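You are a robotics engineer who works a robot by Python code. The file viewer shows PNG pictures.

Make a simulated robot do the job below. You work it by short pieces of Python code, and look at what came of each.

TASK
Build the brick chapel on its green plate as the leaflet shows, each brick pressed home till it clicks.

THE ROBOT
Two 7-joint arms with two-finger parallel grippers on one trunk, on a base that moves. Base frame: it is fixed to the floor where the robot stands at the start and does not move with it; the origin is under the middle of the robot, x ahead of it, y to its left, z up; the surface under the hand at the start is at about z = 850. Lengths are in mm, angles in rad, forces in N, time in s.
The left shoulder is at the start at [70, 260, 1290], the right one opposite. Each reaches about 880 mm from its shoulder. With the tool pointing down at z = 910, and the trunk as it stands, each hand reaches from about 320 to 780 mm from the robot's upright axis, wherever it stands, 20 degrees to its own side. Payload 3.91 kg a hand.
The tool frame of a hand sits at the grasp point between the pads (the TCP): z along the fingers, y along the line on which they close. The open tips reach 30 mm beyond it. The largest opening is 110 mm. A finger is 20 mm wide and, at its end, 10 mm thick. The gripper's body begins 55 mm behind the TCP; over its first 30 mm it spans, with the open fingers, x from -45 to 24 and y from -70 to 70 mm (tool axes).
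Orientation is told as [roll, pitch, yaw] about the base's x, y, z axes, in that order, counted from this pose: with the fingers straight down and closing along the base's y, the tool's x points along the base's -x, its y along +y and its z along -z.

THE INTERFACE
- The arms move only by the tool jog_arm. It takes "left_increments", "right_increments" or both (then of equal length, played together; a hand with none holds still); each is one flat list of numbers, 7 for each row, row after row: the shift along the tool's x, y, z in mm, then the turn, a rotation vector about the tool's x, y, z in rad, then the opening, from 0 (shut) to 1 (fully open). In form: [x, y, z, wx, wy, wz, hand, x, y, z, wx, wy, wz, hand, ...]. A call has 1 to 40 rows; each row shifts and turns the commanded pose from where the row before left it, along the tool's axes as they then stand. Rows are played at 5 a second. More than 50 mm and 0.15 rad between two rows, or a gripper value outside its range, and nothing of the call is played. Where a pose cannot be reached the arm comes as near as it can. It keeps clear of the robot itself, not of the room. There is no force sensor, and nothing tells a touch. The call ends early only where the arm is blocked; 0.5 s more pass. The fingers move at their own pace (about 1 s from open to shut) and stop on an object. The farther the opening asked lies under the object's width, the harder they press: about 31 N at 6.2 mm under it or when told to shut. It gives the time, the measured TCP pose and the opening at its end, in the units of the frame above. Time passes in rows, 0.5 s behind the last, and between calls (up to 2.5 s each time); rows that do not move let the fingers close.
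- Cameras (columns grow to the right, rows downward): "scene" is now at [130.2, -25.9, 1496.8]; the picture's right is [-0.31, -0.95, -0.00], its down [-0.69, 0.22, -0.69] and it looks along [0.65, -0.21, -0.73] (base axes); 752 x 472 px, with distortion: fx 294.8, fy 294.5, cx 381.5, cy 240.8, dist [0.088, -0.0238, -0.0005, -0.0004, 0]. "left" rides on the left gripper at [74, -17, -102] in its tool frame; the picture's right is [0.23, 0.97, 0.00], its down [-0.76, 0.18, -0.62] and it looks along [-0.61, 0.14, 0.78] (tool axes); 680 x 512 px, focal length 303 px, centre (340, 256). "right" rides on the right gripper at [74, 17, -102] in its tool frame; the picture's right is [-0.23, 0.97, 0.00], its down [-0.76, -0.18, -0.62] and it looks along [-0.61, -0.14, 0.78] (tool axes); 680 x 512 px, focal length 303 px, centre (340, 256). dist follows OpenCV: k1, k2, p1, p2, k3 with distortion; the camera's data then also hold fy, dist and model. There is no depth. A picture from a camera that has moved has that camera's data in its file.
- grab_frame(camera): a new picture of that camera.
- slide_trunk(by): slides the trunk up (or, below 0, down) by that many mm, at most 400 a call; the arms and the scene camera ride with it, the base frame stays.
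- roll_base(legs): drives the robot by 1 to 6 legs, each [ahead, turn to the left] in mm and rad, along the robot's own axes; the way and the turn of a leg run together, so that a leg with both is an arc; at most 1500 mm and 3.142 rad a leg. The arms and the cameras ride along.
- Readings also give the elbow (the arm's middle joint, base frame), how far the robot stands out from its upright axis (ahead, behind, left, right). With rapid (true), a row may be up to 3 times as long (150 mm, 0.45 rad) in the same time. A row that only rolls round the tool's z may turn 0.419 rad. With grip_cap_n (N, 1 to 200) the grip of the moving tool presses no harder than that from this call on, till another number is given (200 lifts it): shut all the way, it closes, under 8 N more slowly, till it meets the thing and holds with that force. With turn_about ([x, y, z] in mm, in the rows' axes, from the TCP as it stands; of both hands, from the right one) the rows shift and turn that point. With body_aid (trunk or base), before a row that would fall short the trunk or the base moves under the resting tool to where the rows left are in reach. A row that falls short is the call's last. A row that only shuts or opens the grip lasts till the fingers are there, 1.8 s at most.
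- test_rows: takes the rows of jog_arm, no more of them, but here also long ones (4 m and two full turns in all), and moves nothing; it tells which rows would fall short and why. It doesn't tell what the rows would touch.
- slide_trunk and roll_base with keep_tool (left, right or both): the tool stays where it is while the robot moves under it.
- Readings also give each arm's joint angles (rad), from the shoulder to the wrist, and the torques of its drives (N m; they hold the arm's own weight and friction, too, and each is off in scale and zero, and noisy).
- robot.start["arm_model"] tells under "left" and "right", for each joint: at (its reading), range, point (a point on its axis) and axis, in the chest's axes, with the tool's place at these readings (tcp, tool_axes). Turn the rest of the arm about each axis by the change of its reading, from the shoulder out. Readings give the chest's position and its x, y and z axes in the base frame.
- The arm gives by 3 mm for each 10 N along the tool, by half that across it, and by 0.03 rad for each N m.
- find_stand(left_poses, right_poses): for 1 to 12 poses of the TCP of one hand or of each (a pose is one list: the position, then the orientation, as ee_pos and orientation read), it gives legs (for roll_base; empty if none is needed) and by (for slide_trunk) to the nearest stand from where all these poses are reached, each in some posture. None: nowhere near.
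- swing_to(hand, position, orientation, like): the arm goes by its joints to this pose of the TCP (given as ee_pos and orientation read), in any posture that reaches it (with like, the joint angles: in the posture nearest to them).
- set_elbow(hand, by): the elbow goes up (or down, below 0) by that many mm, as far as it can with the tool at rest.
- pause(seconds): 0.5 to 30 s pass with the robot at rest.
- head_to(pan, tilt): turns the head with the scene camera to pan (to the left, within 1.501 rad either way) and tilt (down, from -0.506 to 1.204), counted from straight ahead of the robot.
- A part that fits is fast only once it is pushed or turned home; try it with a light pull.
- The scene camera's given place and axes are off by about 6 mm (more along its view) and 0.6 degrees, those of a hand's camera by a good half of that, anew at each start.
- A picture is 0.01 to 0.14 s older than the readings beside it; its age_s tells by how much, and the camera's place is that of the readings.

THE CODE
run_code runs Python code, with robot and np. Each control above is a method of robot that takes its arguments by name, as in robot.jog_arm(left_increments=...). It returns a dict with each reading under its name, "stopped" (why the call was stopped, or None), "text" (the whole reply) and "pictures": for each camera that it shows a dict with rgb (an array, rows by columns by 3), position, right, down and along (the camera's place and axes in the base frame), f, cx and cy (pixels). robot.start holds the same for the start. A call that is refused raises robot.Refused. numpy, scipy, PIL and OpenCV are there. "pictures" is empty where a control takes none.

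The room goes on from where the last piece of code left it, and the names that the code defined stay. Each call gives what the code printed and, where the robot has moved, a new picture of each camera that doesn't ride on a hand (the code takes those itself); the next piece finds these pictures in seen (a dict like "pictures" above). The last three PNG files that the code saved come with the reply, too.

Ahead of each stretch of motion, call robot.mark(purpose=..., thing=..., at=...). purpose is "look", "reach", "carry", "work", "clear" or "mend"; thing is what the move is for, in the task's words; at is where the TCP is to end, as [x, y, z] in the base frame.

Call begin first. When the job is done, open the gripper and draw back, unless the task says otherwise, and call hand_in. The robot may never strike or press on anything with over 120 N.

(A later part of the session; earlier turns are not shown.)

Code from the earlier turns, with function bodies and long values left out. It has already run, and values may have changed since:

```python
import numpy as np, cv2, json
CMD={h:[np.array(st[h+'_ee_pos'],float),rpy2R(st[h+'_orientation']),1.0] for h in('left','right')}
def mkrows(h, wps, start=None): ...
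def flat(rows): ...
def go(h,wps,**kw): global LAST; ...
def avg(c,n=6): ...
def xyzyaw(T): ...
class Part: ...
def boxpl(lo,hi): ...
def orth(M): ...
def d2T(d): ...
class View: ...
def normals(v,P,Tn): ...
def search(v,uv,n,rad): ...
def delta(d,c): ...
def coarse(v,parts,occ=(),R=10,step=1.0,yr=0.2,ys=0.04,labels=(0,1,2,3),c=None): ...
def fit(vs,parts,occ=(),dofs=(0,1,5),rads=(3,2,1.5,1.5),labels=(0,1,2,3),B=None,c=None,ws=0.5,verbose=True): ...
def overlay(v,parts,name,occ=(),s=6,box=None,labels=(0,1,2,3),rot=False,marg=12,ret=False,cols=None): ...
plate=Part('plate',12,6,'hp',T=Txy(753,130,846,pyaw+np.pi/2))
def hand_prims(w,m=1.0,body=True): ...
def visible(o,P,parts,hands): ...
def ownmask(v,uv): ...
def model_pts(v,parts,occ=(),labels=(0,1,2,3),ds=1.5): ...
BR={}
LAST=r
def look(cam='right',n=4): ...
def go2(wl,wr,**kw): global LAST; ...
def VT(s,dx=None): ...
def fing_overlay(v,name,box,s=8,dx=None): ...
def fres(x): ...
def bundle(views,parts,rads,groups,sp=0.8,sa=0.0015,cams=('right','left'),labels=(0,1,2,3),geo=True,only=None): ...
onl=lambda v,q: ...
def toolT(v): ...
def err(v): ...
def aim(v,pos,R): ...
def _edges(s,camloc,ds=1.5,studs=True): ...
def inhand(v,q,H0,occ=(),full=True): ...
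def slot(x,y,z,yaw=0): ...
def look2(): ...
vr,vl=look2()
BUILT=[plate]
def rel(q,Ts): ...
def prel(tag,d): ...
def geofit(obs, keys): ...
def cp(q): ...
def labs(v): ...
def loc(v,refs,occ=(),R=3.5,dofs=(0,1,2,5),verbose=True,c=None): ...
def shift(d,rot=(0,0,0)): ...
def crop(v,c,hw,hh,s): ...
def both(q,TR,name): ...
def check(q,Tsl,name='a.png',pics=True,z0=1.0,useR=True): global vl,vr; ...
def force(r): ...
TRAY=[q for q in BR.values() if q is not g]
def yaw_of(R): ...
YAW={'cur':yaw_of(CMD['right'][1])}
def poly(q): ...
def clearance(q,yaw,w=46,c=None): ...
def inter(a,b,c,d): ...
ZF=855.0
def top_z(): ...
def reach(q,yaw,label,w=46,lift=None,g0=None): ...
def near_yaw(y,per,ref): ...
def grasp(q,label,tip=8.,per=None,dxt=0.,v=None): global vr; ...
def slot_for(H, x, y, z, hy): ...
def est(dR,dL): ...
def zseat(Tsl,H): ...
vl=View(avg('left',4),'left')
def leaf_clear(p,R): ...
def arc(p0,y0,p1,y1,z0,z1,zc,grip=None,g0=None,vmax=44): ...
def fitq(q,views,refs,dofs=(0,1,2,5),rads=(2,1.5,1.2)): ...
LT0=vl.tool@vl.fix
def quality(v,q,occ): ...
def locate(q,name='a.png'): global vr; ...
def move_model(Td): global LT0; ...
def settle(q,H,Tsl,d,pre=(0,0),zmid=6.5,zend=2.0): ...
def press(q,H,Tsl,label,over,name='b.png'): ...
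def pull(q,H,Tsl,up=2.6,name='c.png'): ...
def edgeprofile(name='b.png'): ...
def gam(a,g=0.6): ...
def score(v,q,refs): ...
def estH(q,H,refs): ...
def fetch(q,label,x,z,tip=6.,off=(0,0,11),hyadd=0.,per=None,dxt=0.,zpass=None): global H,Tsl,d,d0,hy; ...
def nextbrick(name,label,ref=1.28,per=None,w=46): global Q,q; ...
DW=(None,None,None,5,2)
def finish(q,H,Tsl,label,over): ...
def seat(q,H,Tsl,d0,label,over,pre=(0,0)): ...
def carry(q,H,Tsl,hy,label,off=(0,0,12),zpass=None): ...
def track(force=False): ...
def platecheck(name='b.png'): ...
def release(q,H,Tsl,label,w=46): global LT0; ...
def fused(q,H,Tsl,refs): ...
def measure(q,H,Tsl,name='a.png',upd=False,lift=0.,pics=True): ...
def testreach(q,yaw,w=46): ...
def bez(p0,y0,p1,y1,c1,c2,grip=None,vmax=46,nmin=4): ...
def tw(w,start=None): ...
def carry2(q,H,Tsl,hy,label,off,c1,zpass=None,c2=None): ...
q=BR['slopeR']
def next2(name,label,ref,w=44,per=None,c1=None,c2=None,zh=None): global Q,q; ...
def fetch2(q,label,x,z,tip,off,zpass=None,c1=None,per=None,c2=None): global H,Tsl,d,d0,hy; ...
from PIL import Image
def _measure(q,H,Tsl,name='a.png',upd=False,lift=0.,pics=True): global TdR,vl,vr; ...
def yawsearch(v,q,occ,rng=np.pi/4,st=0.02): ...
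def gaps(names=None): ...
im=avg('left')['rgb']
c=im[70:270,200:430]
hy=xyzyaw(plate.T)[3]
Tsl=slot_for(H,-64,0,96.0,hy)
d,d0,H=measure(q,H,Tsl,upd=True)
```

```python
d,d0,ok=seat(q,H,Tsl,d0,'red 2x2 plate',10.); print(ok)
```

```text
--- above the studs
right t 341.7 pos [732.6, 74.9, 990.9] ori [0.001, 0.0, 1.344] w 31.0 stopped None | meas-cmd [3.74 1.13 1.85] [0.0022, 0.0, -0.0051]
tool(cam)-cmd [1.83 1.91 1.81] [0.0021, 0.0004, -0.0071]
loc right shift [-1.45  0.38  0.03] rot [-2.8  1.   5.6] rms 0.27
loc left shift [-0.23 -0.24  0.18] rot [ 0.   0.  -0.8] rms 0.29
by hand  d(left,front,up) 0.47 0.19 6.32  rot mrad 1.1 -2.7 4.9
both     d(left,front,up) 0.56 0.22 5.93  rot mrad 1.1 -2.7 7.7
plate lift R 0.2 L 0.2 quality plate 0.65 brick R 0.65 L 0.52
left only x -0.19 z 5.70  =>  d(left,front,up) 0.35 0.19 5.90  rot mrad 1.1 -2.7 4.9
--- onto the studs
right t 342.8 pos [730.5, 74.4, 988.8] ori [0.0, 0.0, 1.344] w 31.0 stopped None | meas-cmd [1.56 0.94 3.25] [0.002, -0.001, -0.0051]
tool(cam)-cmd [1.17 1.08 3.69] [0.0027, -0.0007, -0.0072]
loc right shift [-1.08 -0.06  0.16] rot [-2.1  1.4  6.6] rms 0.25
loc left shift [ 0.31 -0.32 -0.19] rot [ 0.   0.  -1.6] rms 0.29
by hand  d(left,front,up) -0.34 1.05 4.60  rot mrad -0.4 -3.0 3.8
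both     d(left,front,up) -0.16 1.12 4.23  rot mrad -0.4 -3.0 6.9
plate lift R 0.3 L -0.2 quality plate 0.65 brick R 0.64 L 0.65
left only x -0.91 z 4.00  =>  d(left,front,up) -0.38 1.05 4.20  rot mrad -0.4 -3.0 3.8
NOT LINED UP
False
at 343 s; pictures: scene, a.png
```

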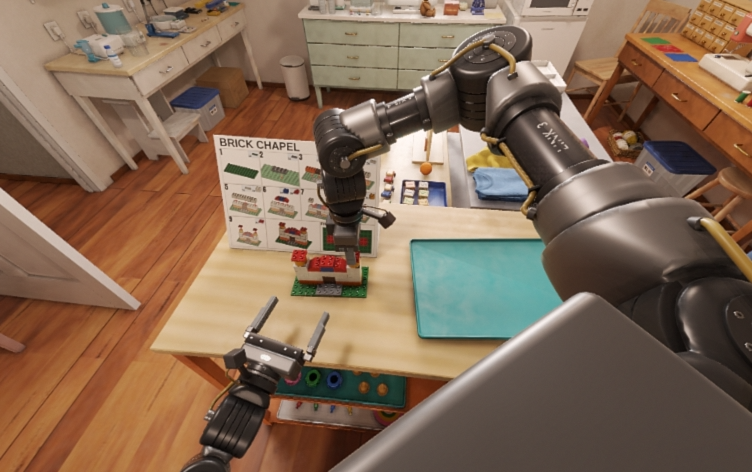

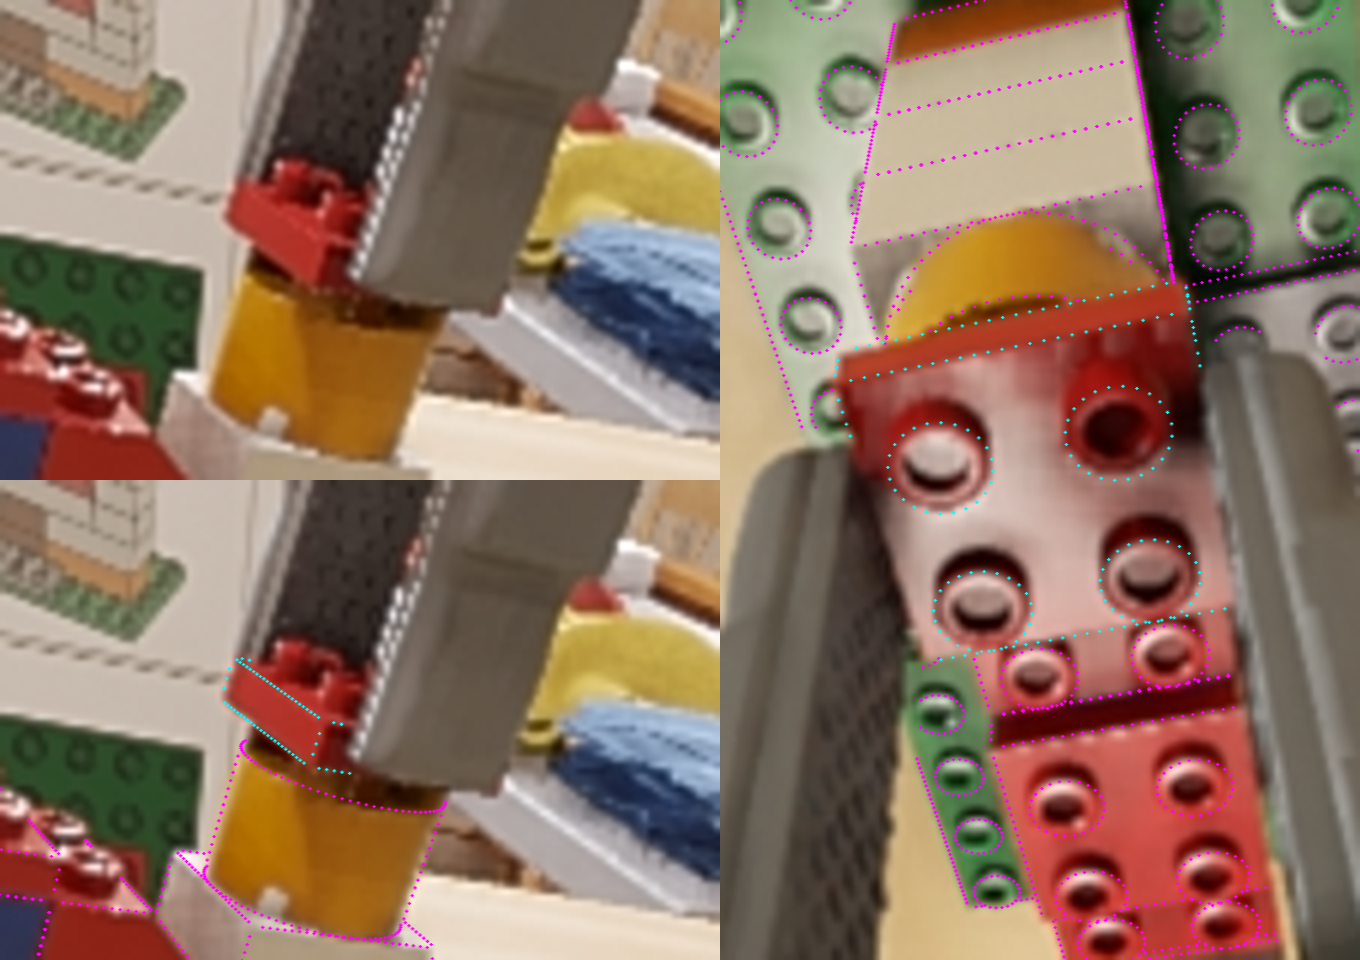

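```python
robot.mark(purpose='mend',thing='red 2x2 plate',at=(Tsl@np.linalg.inv(H))[:3,3].tolist())
p1,R=shift([0.3,-1.0,3.6]); p2,_=shift([0.3,-1.0,0])
go('right',[(p1,R,None,2),(p2,R,None,1.5),DW]); d,d0,_=measure(q,H,Tsl)
```

```text
right t 344.3 pos [733.6, 74.4, 989.3] ori [0.002, 0.001, 1.341] w 31.0 stopped None | meas-cmd [3.61 0.89 3.75] [0.0015, 0.0012, -0.0081]
tool(cam)-cmd [1.82 1.19 2.16] [0.0028, 0.0003, -0.0086]
loc right shift [-0.63  0.29 -0.83] rot [-2.   0.9  6.2] rms 0.26
loc left shift [ 0.16 -0.25 -0.17] rot [ 0.   0.  -0.9] rms 0.30
by hand  d(left,front,up) -0.21 -0.26 4.08  rot mrad 1.1 -2.5 2.8
both     d(left,front,up) -0.06 -0.10 3.80  rot mrad 1.1 -2.5 3.9
plate lift R -0.7 L -0.2 quality plate 0.66 brick R 0.66 L 0.64
left only x -0.81 z 3.58  =>  d(left,front,up) -0.28 -0.26 3.75  rot mrad 1.1 -2.5 2.8
at 344 s; pictures: scene, a.png
```

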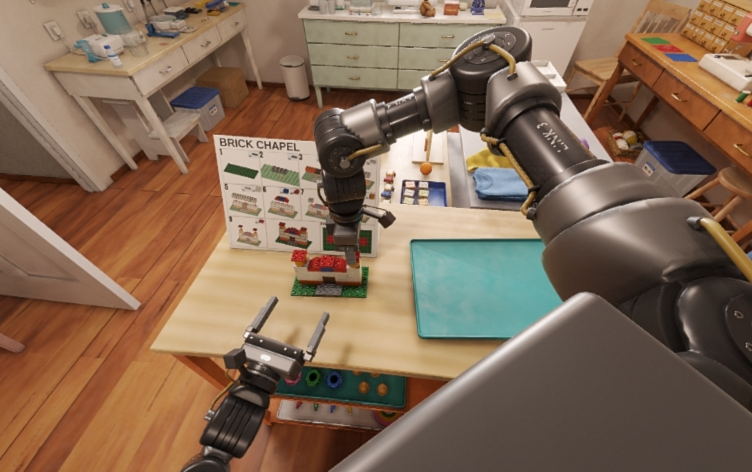

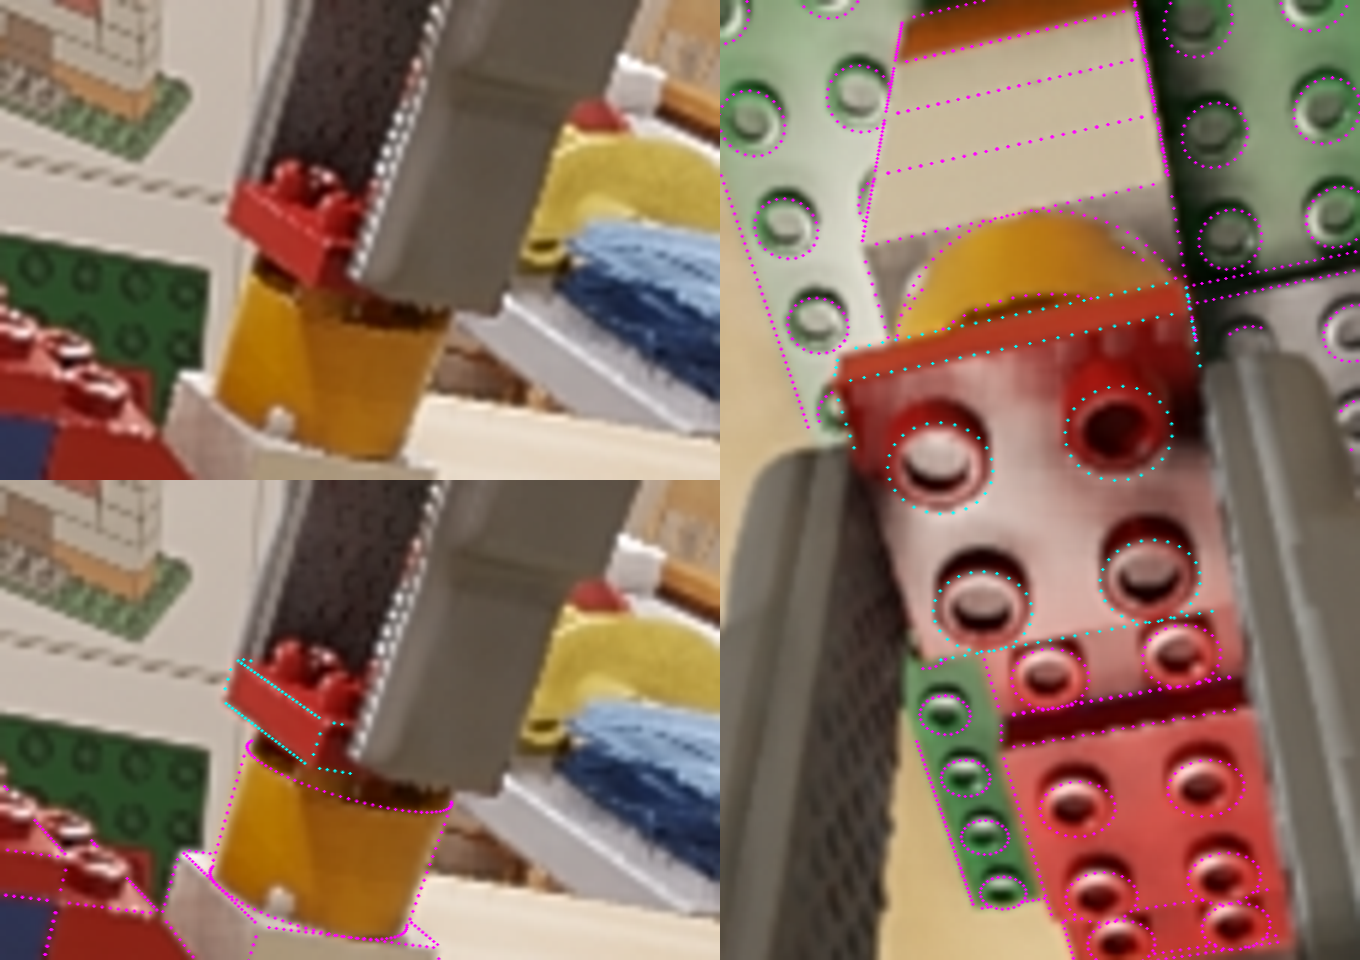

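```python
d,d0,ok=finish(q,H,Tsl,'red 2x2 plate',10.); print(ok)
```

```text
--- press
right t 345.4 pos [734.0, 74.1, 983.1] ori [-0.004, -0.001, 1.338] w 31.0 stopped None | meas-cmd [4.01 0.59 8.78] [0.0021, -0.0051, -0.0111]
[12.91, -1.65, 3.76, -0.65] [0.46 0.01 0.25]
tool(cam)-cmd [ 1.67  1.09 10.7 ] [0.0012, -0.0034, -0.0126]
loc right shift [-0.54 -0.04  0.15] rot [-3.3  1.   4.3] rms 0.25
loc left shift [ 1.17  0.27 -0.75] rot [0.  0.  0.5] rms 0.29
by hand  d(left,front,up) -0.19 -0.24 0.33  rot mrad -2.7 -3.2 0.7
both     d(left,front,up) -0.00 0.06 0.18  rot mrad -2.7 -3.2 10.0
plate lift R 0.4 L -0.7 quality plate 0.65 brick R 0.65 L 0.61
left only x -0.88 z -0.13  =>  d(left,front,up) -0.26 -0.24 0.06  rot mrad -2.7 -3.2 0.7
--- pull
right t 346.3 pos [732.2, 74.9, 986.6] ori [0.001, 0.004, 1.343] w 31.0 stopped None | meas-cmd [ 2.21  1.39 -0.32] [-0.0017, 0.0009, -0.0061]
tool(cam)-cmd [2.26 1.71 0.55] [-0.0019, 0.0009, -0.0086]
loc right shift [-1.07 -0.63 -0.5 ] rot [-15.9   6.4  11. ] rms 0.25
loc left shift [-0.84  0.83 -0.3 ] rot [ 0.   0.  27.6] rms 0.29
loc left shift [-0.14 -0.62 -0.32] rot [ -8.2   9.9 -12.8] rms 0.27
by hand  d(left,front,up) -0.27 -0.27 0.38  rot mrad -1.4 -12.7 -2.1
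both     d(left,front,up) -0.39 0.07 0.86  rot mrad -1.3 -12.7 7.3
plate lift R 2.8 L 2.2 quality plate 0.63 brick R 0.65 L 0.53
left only x -1.44 z 0.46  =>  d(left,front,up) -0.66 -0.27 0.64  rot mrad -1.4 -12.7 -2.1
True
at 346 s; pictures: scene, c.png
```

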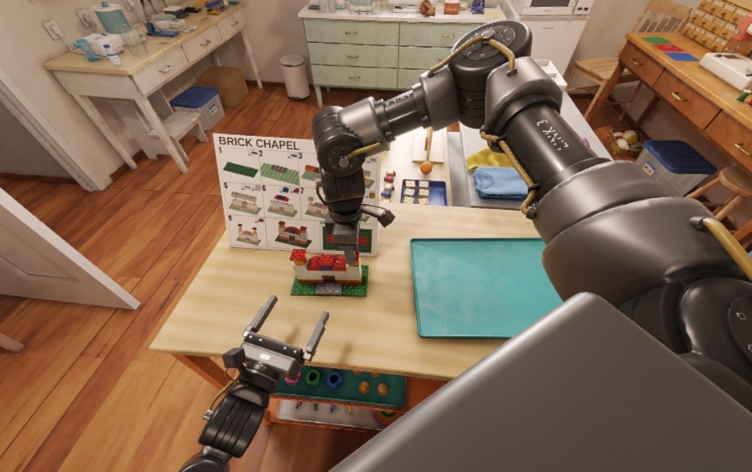

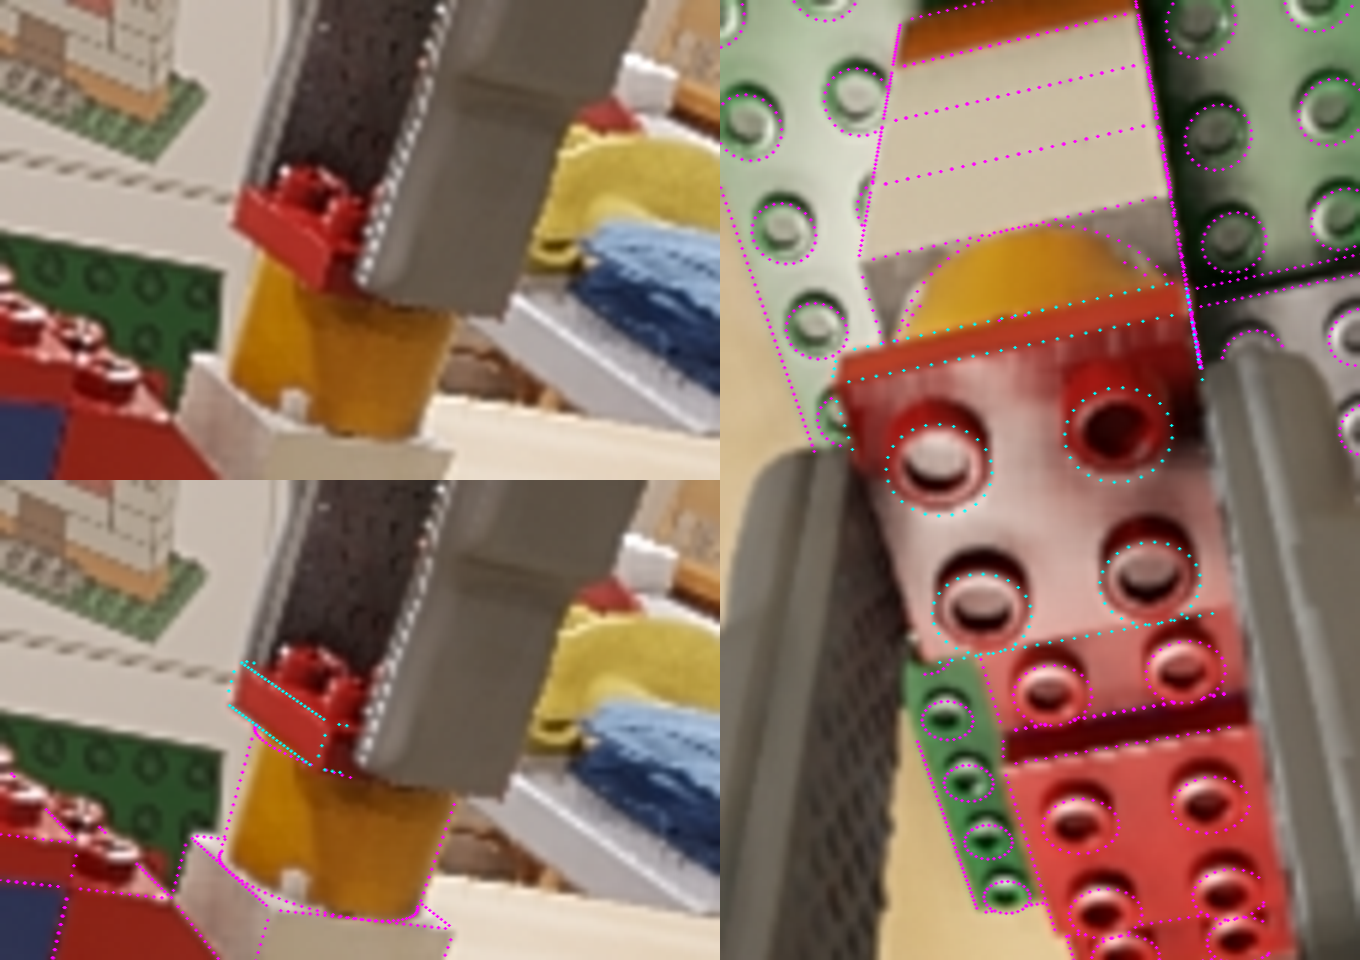

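```python
release(q,H,Tsl,'red 2x2 plate')
platecheck('b.png'); gaps()
im=avg('left',10)['rgb']; Image.fromarray(cv2.resize(im[70:270,200:440],None,fx=5.5,fy=5.5,interpolation=cv2.INTER_CUBIC)).save('a.png')
Image.fromarray(cv2.resize(im[0:190,0:400],None,fx=3.8,fy=3.8,interpolation=cv2.INTER_CUBIC)).save('b.png')
Image.fromarray(cv2.resize(avg('right',4)['rgb'],None,fx=1.8,fy=1.8,interpolation=cv2.INTER_CUBIC)).save('c.png')
```

```text
right t 347.9 pos [732.7, 74.2, 1003.7] ori [-0.001, -0.001, 1.341] w 45.9 stopped None | meas-cmd [2.71 0.69 2.67] [0.0028, -0.0022, -0.0081]
plate now [746.3338, 136.2238, 850.1343, 1.3291]
loc left shift [ 0.54  0.7  -0.04] rot [0.  0.  1.9] rms 0.29
left cam minus model [-0.49  4.37  1.11] quality {'yellowR': 0.62, 'redpA': 0.63, 'redpC': 0.58}
plate off model [-0.89  2.87  0.  ] 0.0061
model moved to [745.441, 139.089, 850.134, 1.335]
gray [0.21 1.1 ] 0.57
orangeL [1.26 1.12] 0.75
brownL [-1.42  1.45] 0.51
orangeR [-0.83  0.6 ] 0.78
white24near [1.23 0.96] 0.46
brownR [0.56 0.7 ] 0.37
white24far [-1.26  0.8 ] 0.77
white22a [-0.78  0.35] 0.3
white26 [-1.06  0.74] 0.73
white22b [-0.95 -0.17] 0.6
slopeL [-0.07  0.19] 0.39
blue [0.7  0.54] 0.61
slopeR [-0.13  0.44] 0.49
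white22c [-0.24  0.61] 0.39
white22d [-1.21 -0.08] 0.64
redpB [0.44 0.38] 0.58
yellowL [0.1  0.17] 0.43
yellowR [-0.44  0.14] 0.57
redpA [-0.35  0.59] 0.53
redpC [-1.28  0.21] 0.51
at 348 s; pictures: scene, a.png, b.png, c.png
```

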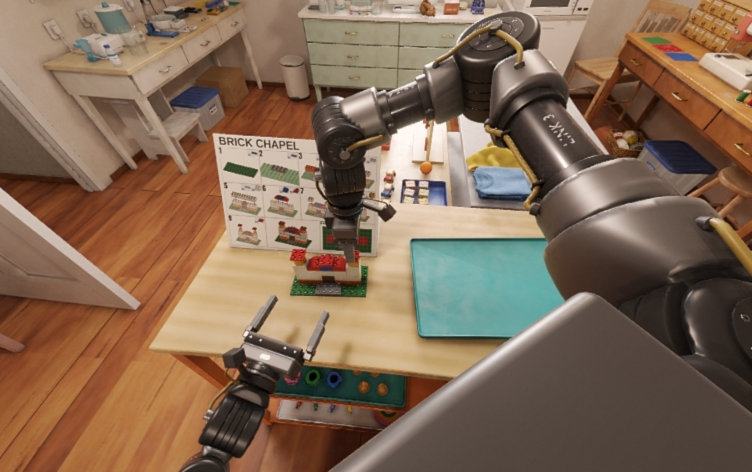

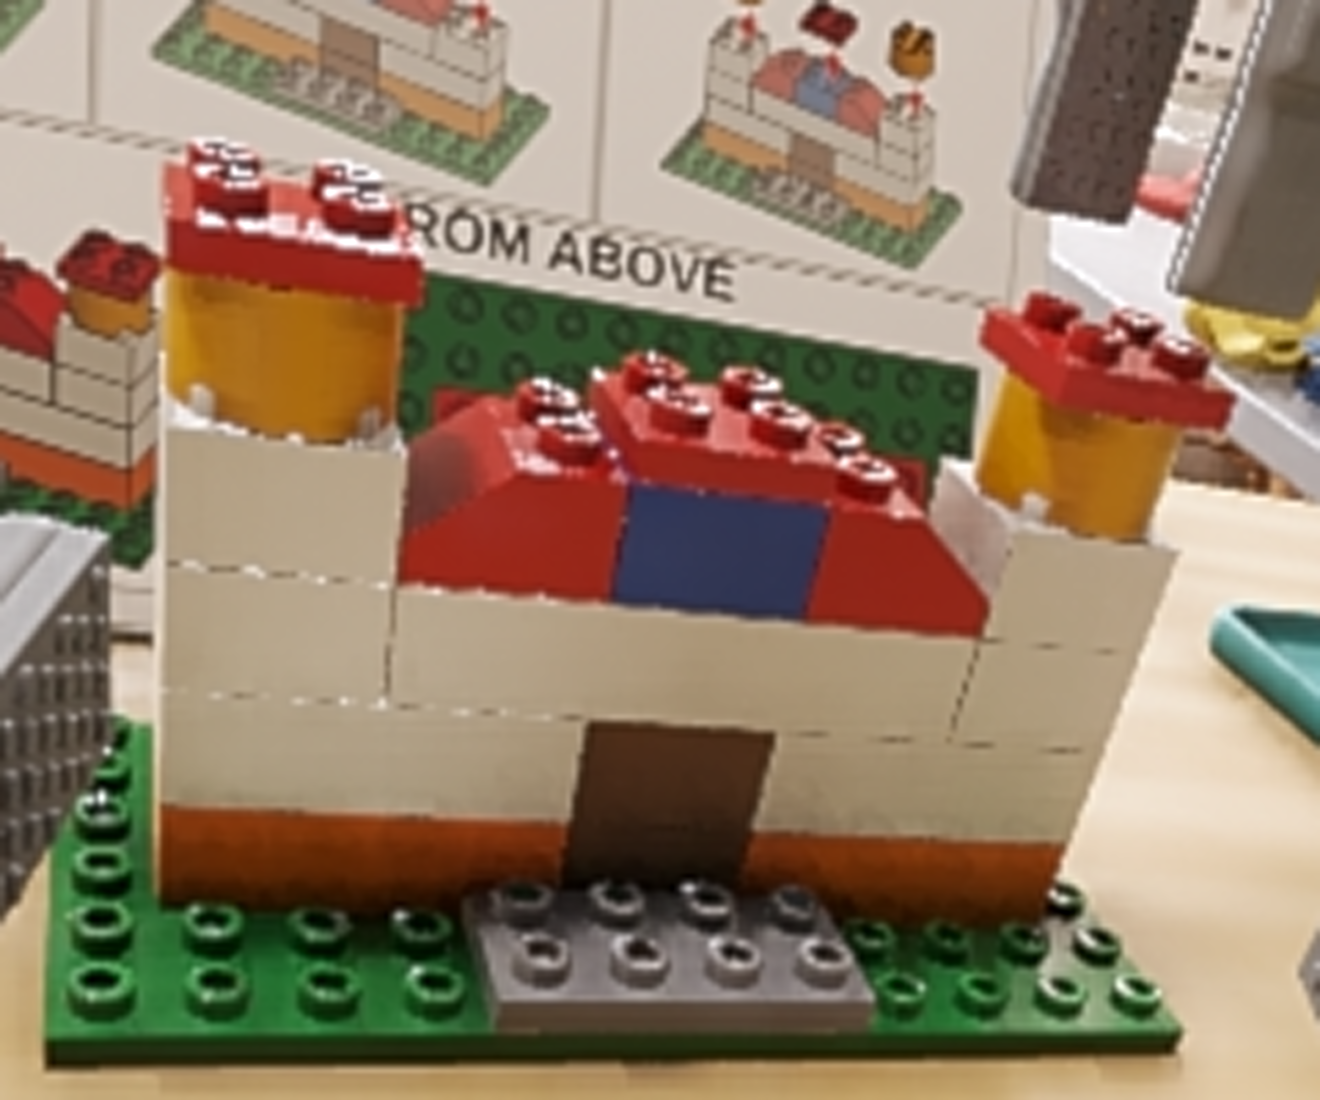

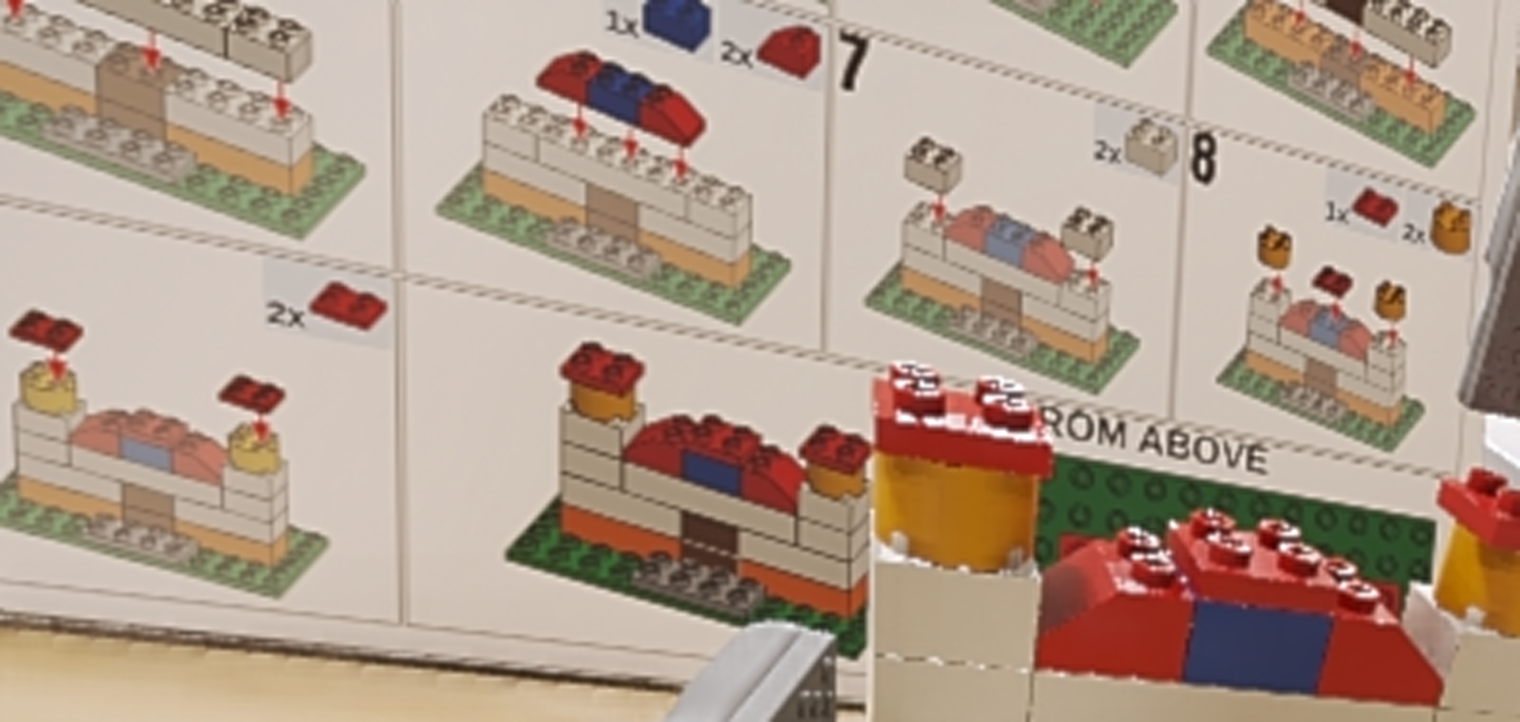

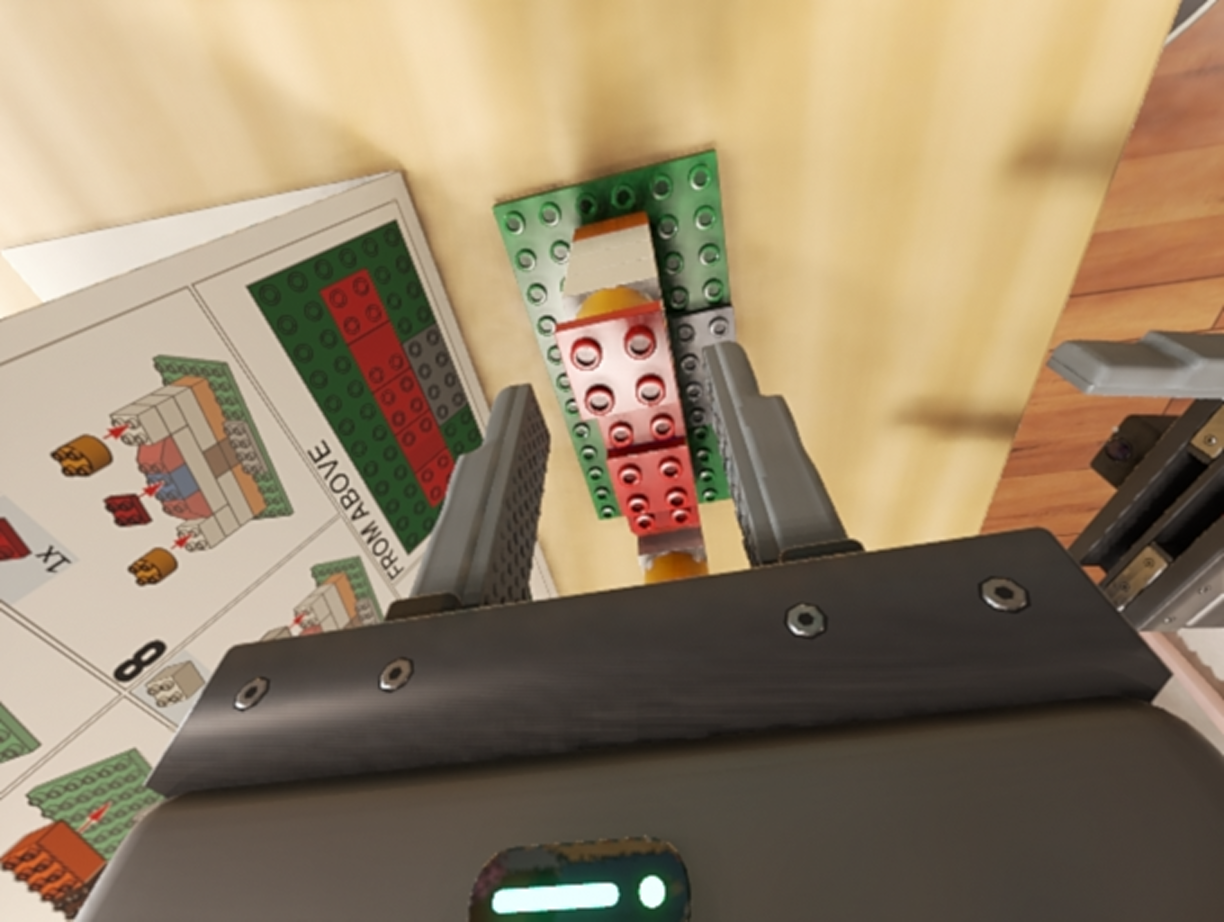

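```python
vl=View(avg('left',8),'left'); vl.fix=np.linalg.inv(vl.tool)@LT0
loc(vl,BUILT,R=3.5); loc(vl,BUILT,R=0,dofs=range(6)); gaps(); print(len(BUILT)-1,'parts; tray:',[o.name for o in TRAY])
overlay(vl,BUILT,'a.png',(),s=5,marg=15)
# test the drawing back of both hands
pr=CMD['right'][0].copy(); wr=bez(pr,YAW['cur'],np.array([680,-170,1045.]),YAW['cur'],pr+[-5,-20,45],[700,-90,1050],grip=1.0,nmin=10)
rr,er=mkrows('right',wr); pl,Rl,_=CMD['left']; n=len(rr); s=(1-np.cos(np.linspace(0,np.pi,n+1)))[1:]/2
rl,el=mkrows('left',[(pl+si*(-70*Rl[:,2]+np.array([0,30,30])),None,1,49) for si in s]); print(len(rr),len(rl),el[0])
print(robot.test_rows(left_increments=flat(rl),right_increments=flat(rr))['text'], min(leaf_clear(x[0],x[1]) for x in wr))
```

```text
loc left shift [-0.    0.01  0.  ] rot [ 0.  0. -0.] rms 0.29
loc left shift [ 0.14  0.39 -0.05] rot [ 6.4 -1.2  8.6] rms 0.28
gray [-0.09 -0.08] 0.75
orangeL [-0.08 -0.05] 0.79
brownL [-0.02  0.62] 0.53
orangeR [ 0.15 -0.05] 0.82
white24near [ 0.27 -0.05] 0.65
brownR [ 0.   -0.07] 0.73
white24far [-0.01  0.17] 0.79
white22a [0.33 0.5 ] 0.62
white26 [0.56 0.14] 0.83
white22b [0.4  0.67] 0.66
slopeL [ 0.35 -0.09] 0.68
blue [0.02 0.03] 0.91
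slopeR [-0.04  0.02] 0.78
white22c [0.12 0.08] 0.69
white22d [ 0.09 -0.27] 0.7
redpB [-0.09 -0.07] 0.68
yellowL [-0.56  0.11] 0.8
yellowR [-0.94  0.31] 0.67
redpA [-0.21 -0.05] 0.72
redpC [-0.37  0.21] 0.64
20 parts; tray: []
10 10 [547.17 275.7  970.8 ]
every row is in reach 111.4864647005729
at 348 s; pictures: scene, a.png
```

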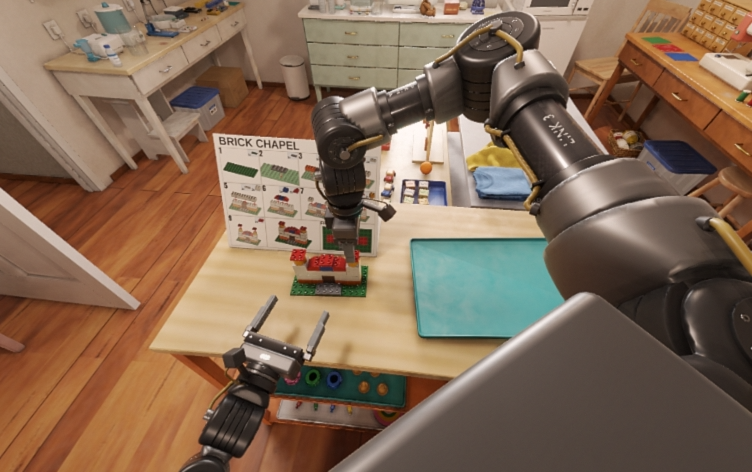

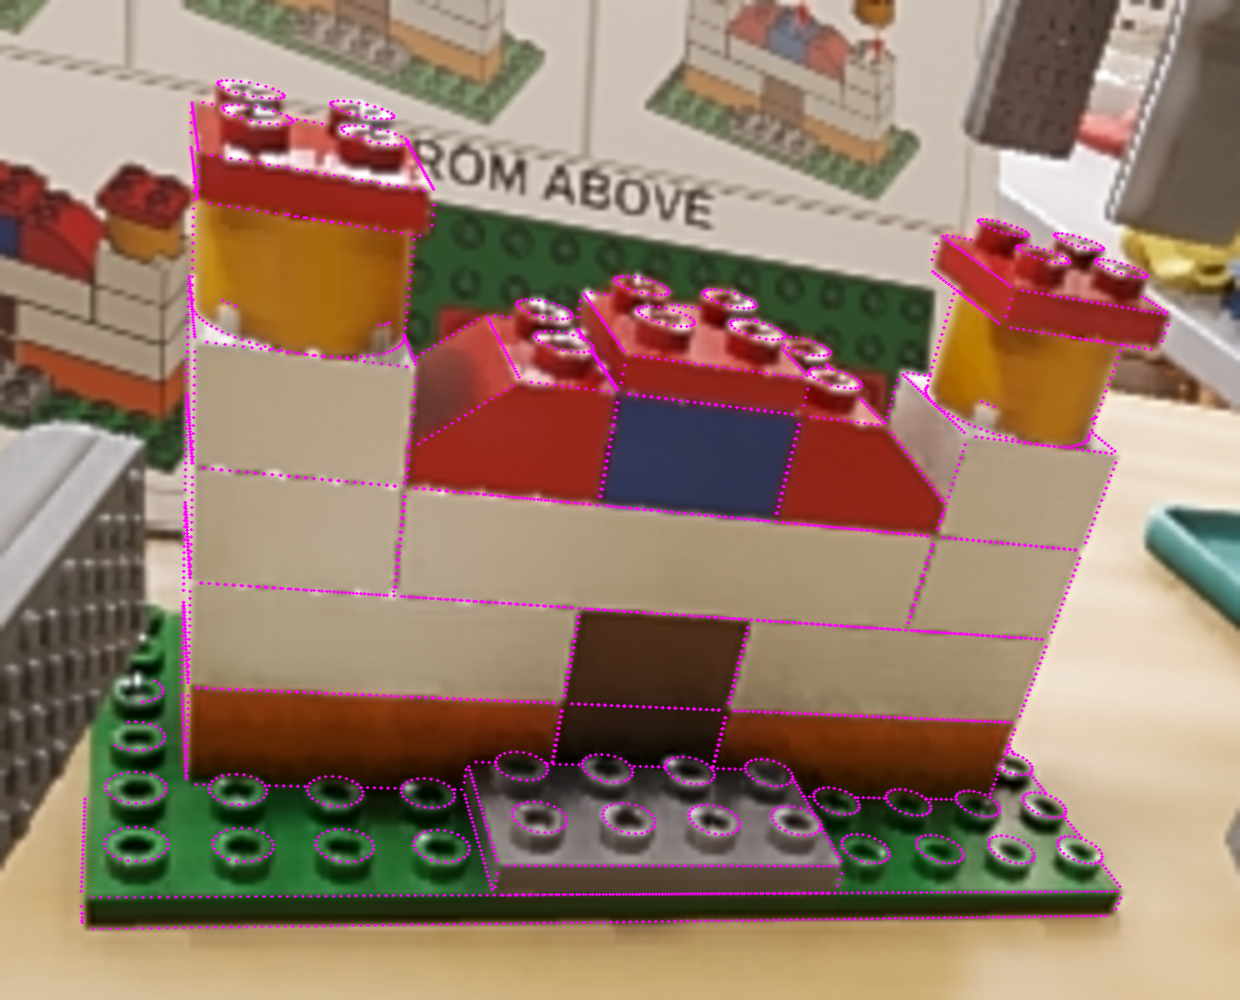

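```python
robot.mark(purpose='clear',thing='brick chapel',at=[680,-170,1045])
r=robot.jog_arm(left_increments=flat(rl),right_increments=flat(rr)); CMD['left']=el; CMD['right']=er; LAST=r
print(r['stopped'],r['left_ee_pos'],r['right_ee_pos'],r['left_grip_width'],r['right_grip_width'])
im=avg('left',6)['rgb']; Image.fromarray(cv2.resize(im[20:300,80:520],None,fx=3.2,fy=3.2,interpolation=cv2.INTER_CUBIC)).save('a.png')
```

```text
None [545.9, 277.4, 970.0] [681.6, -169.8, 1046.4] 110.1 109.3
at 350 s; pictures: scene, a.png
```

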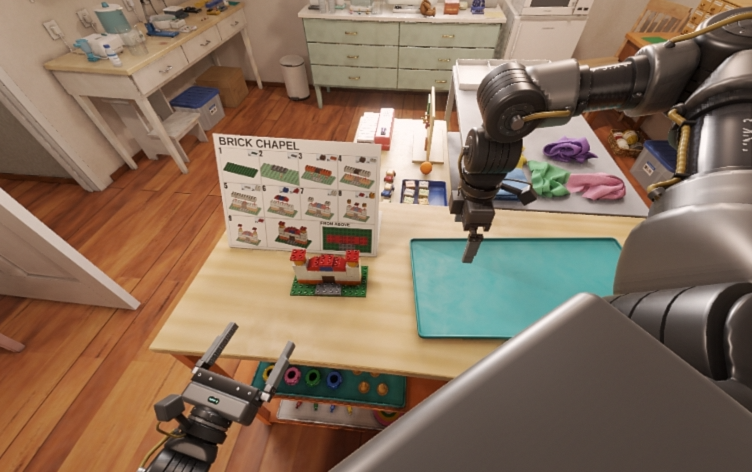

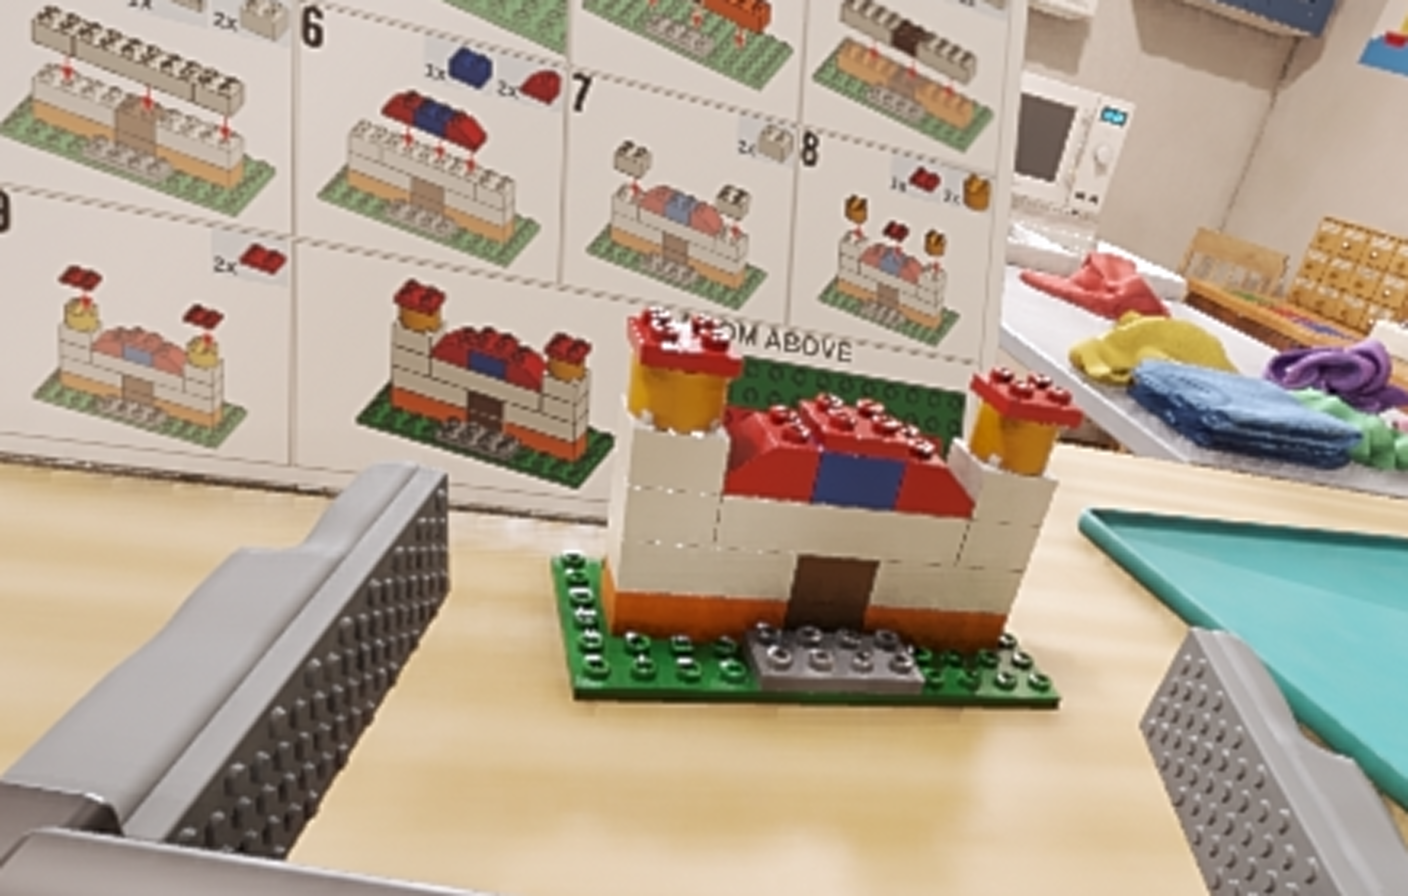

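Request:
hand_in()

```text
Handed in.
```

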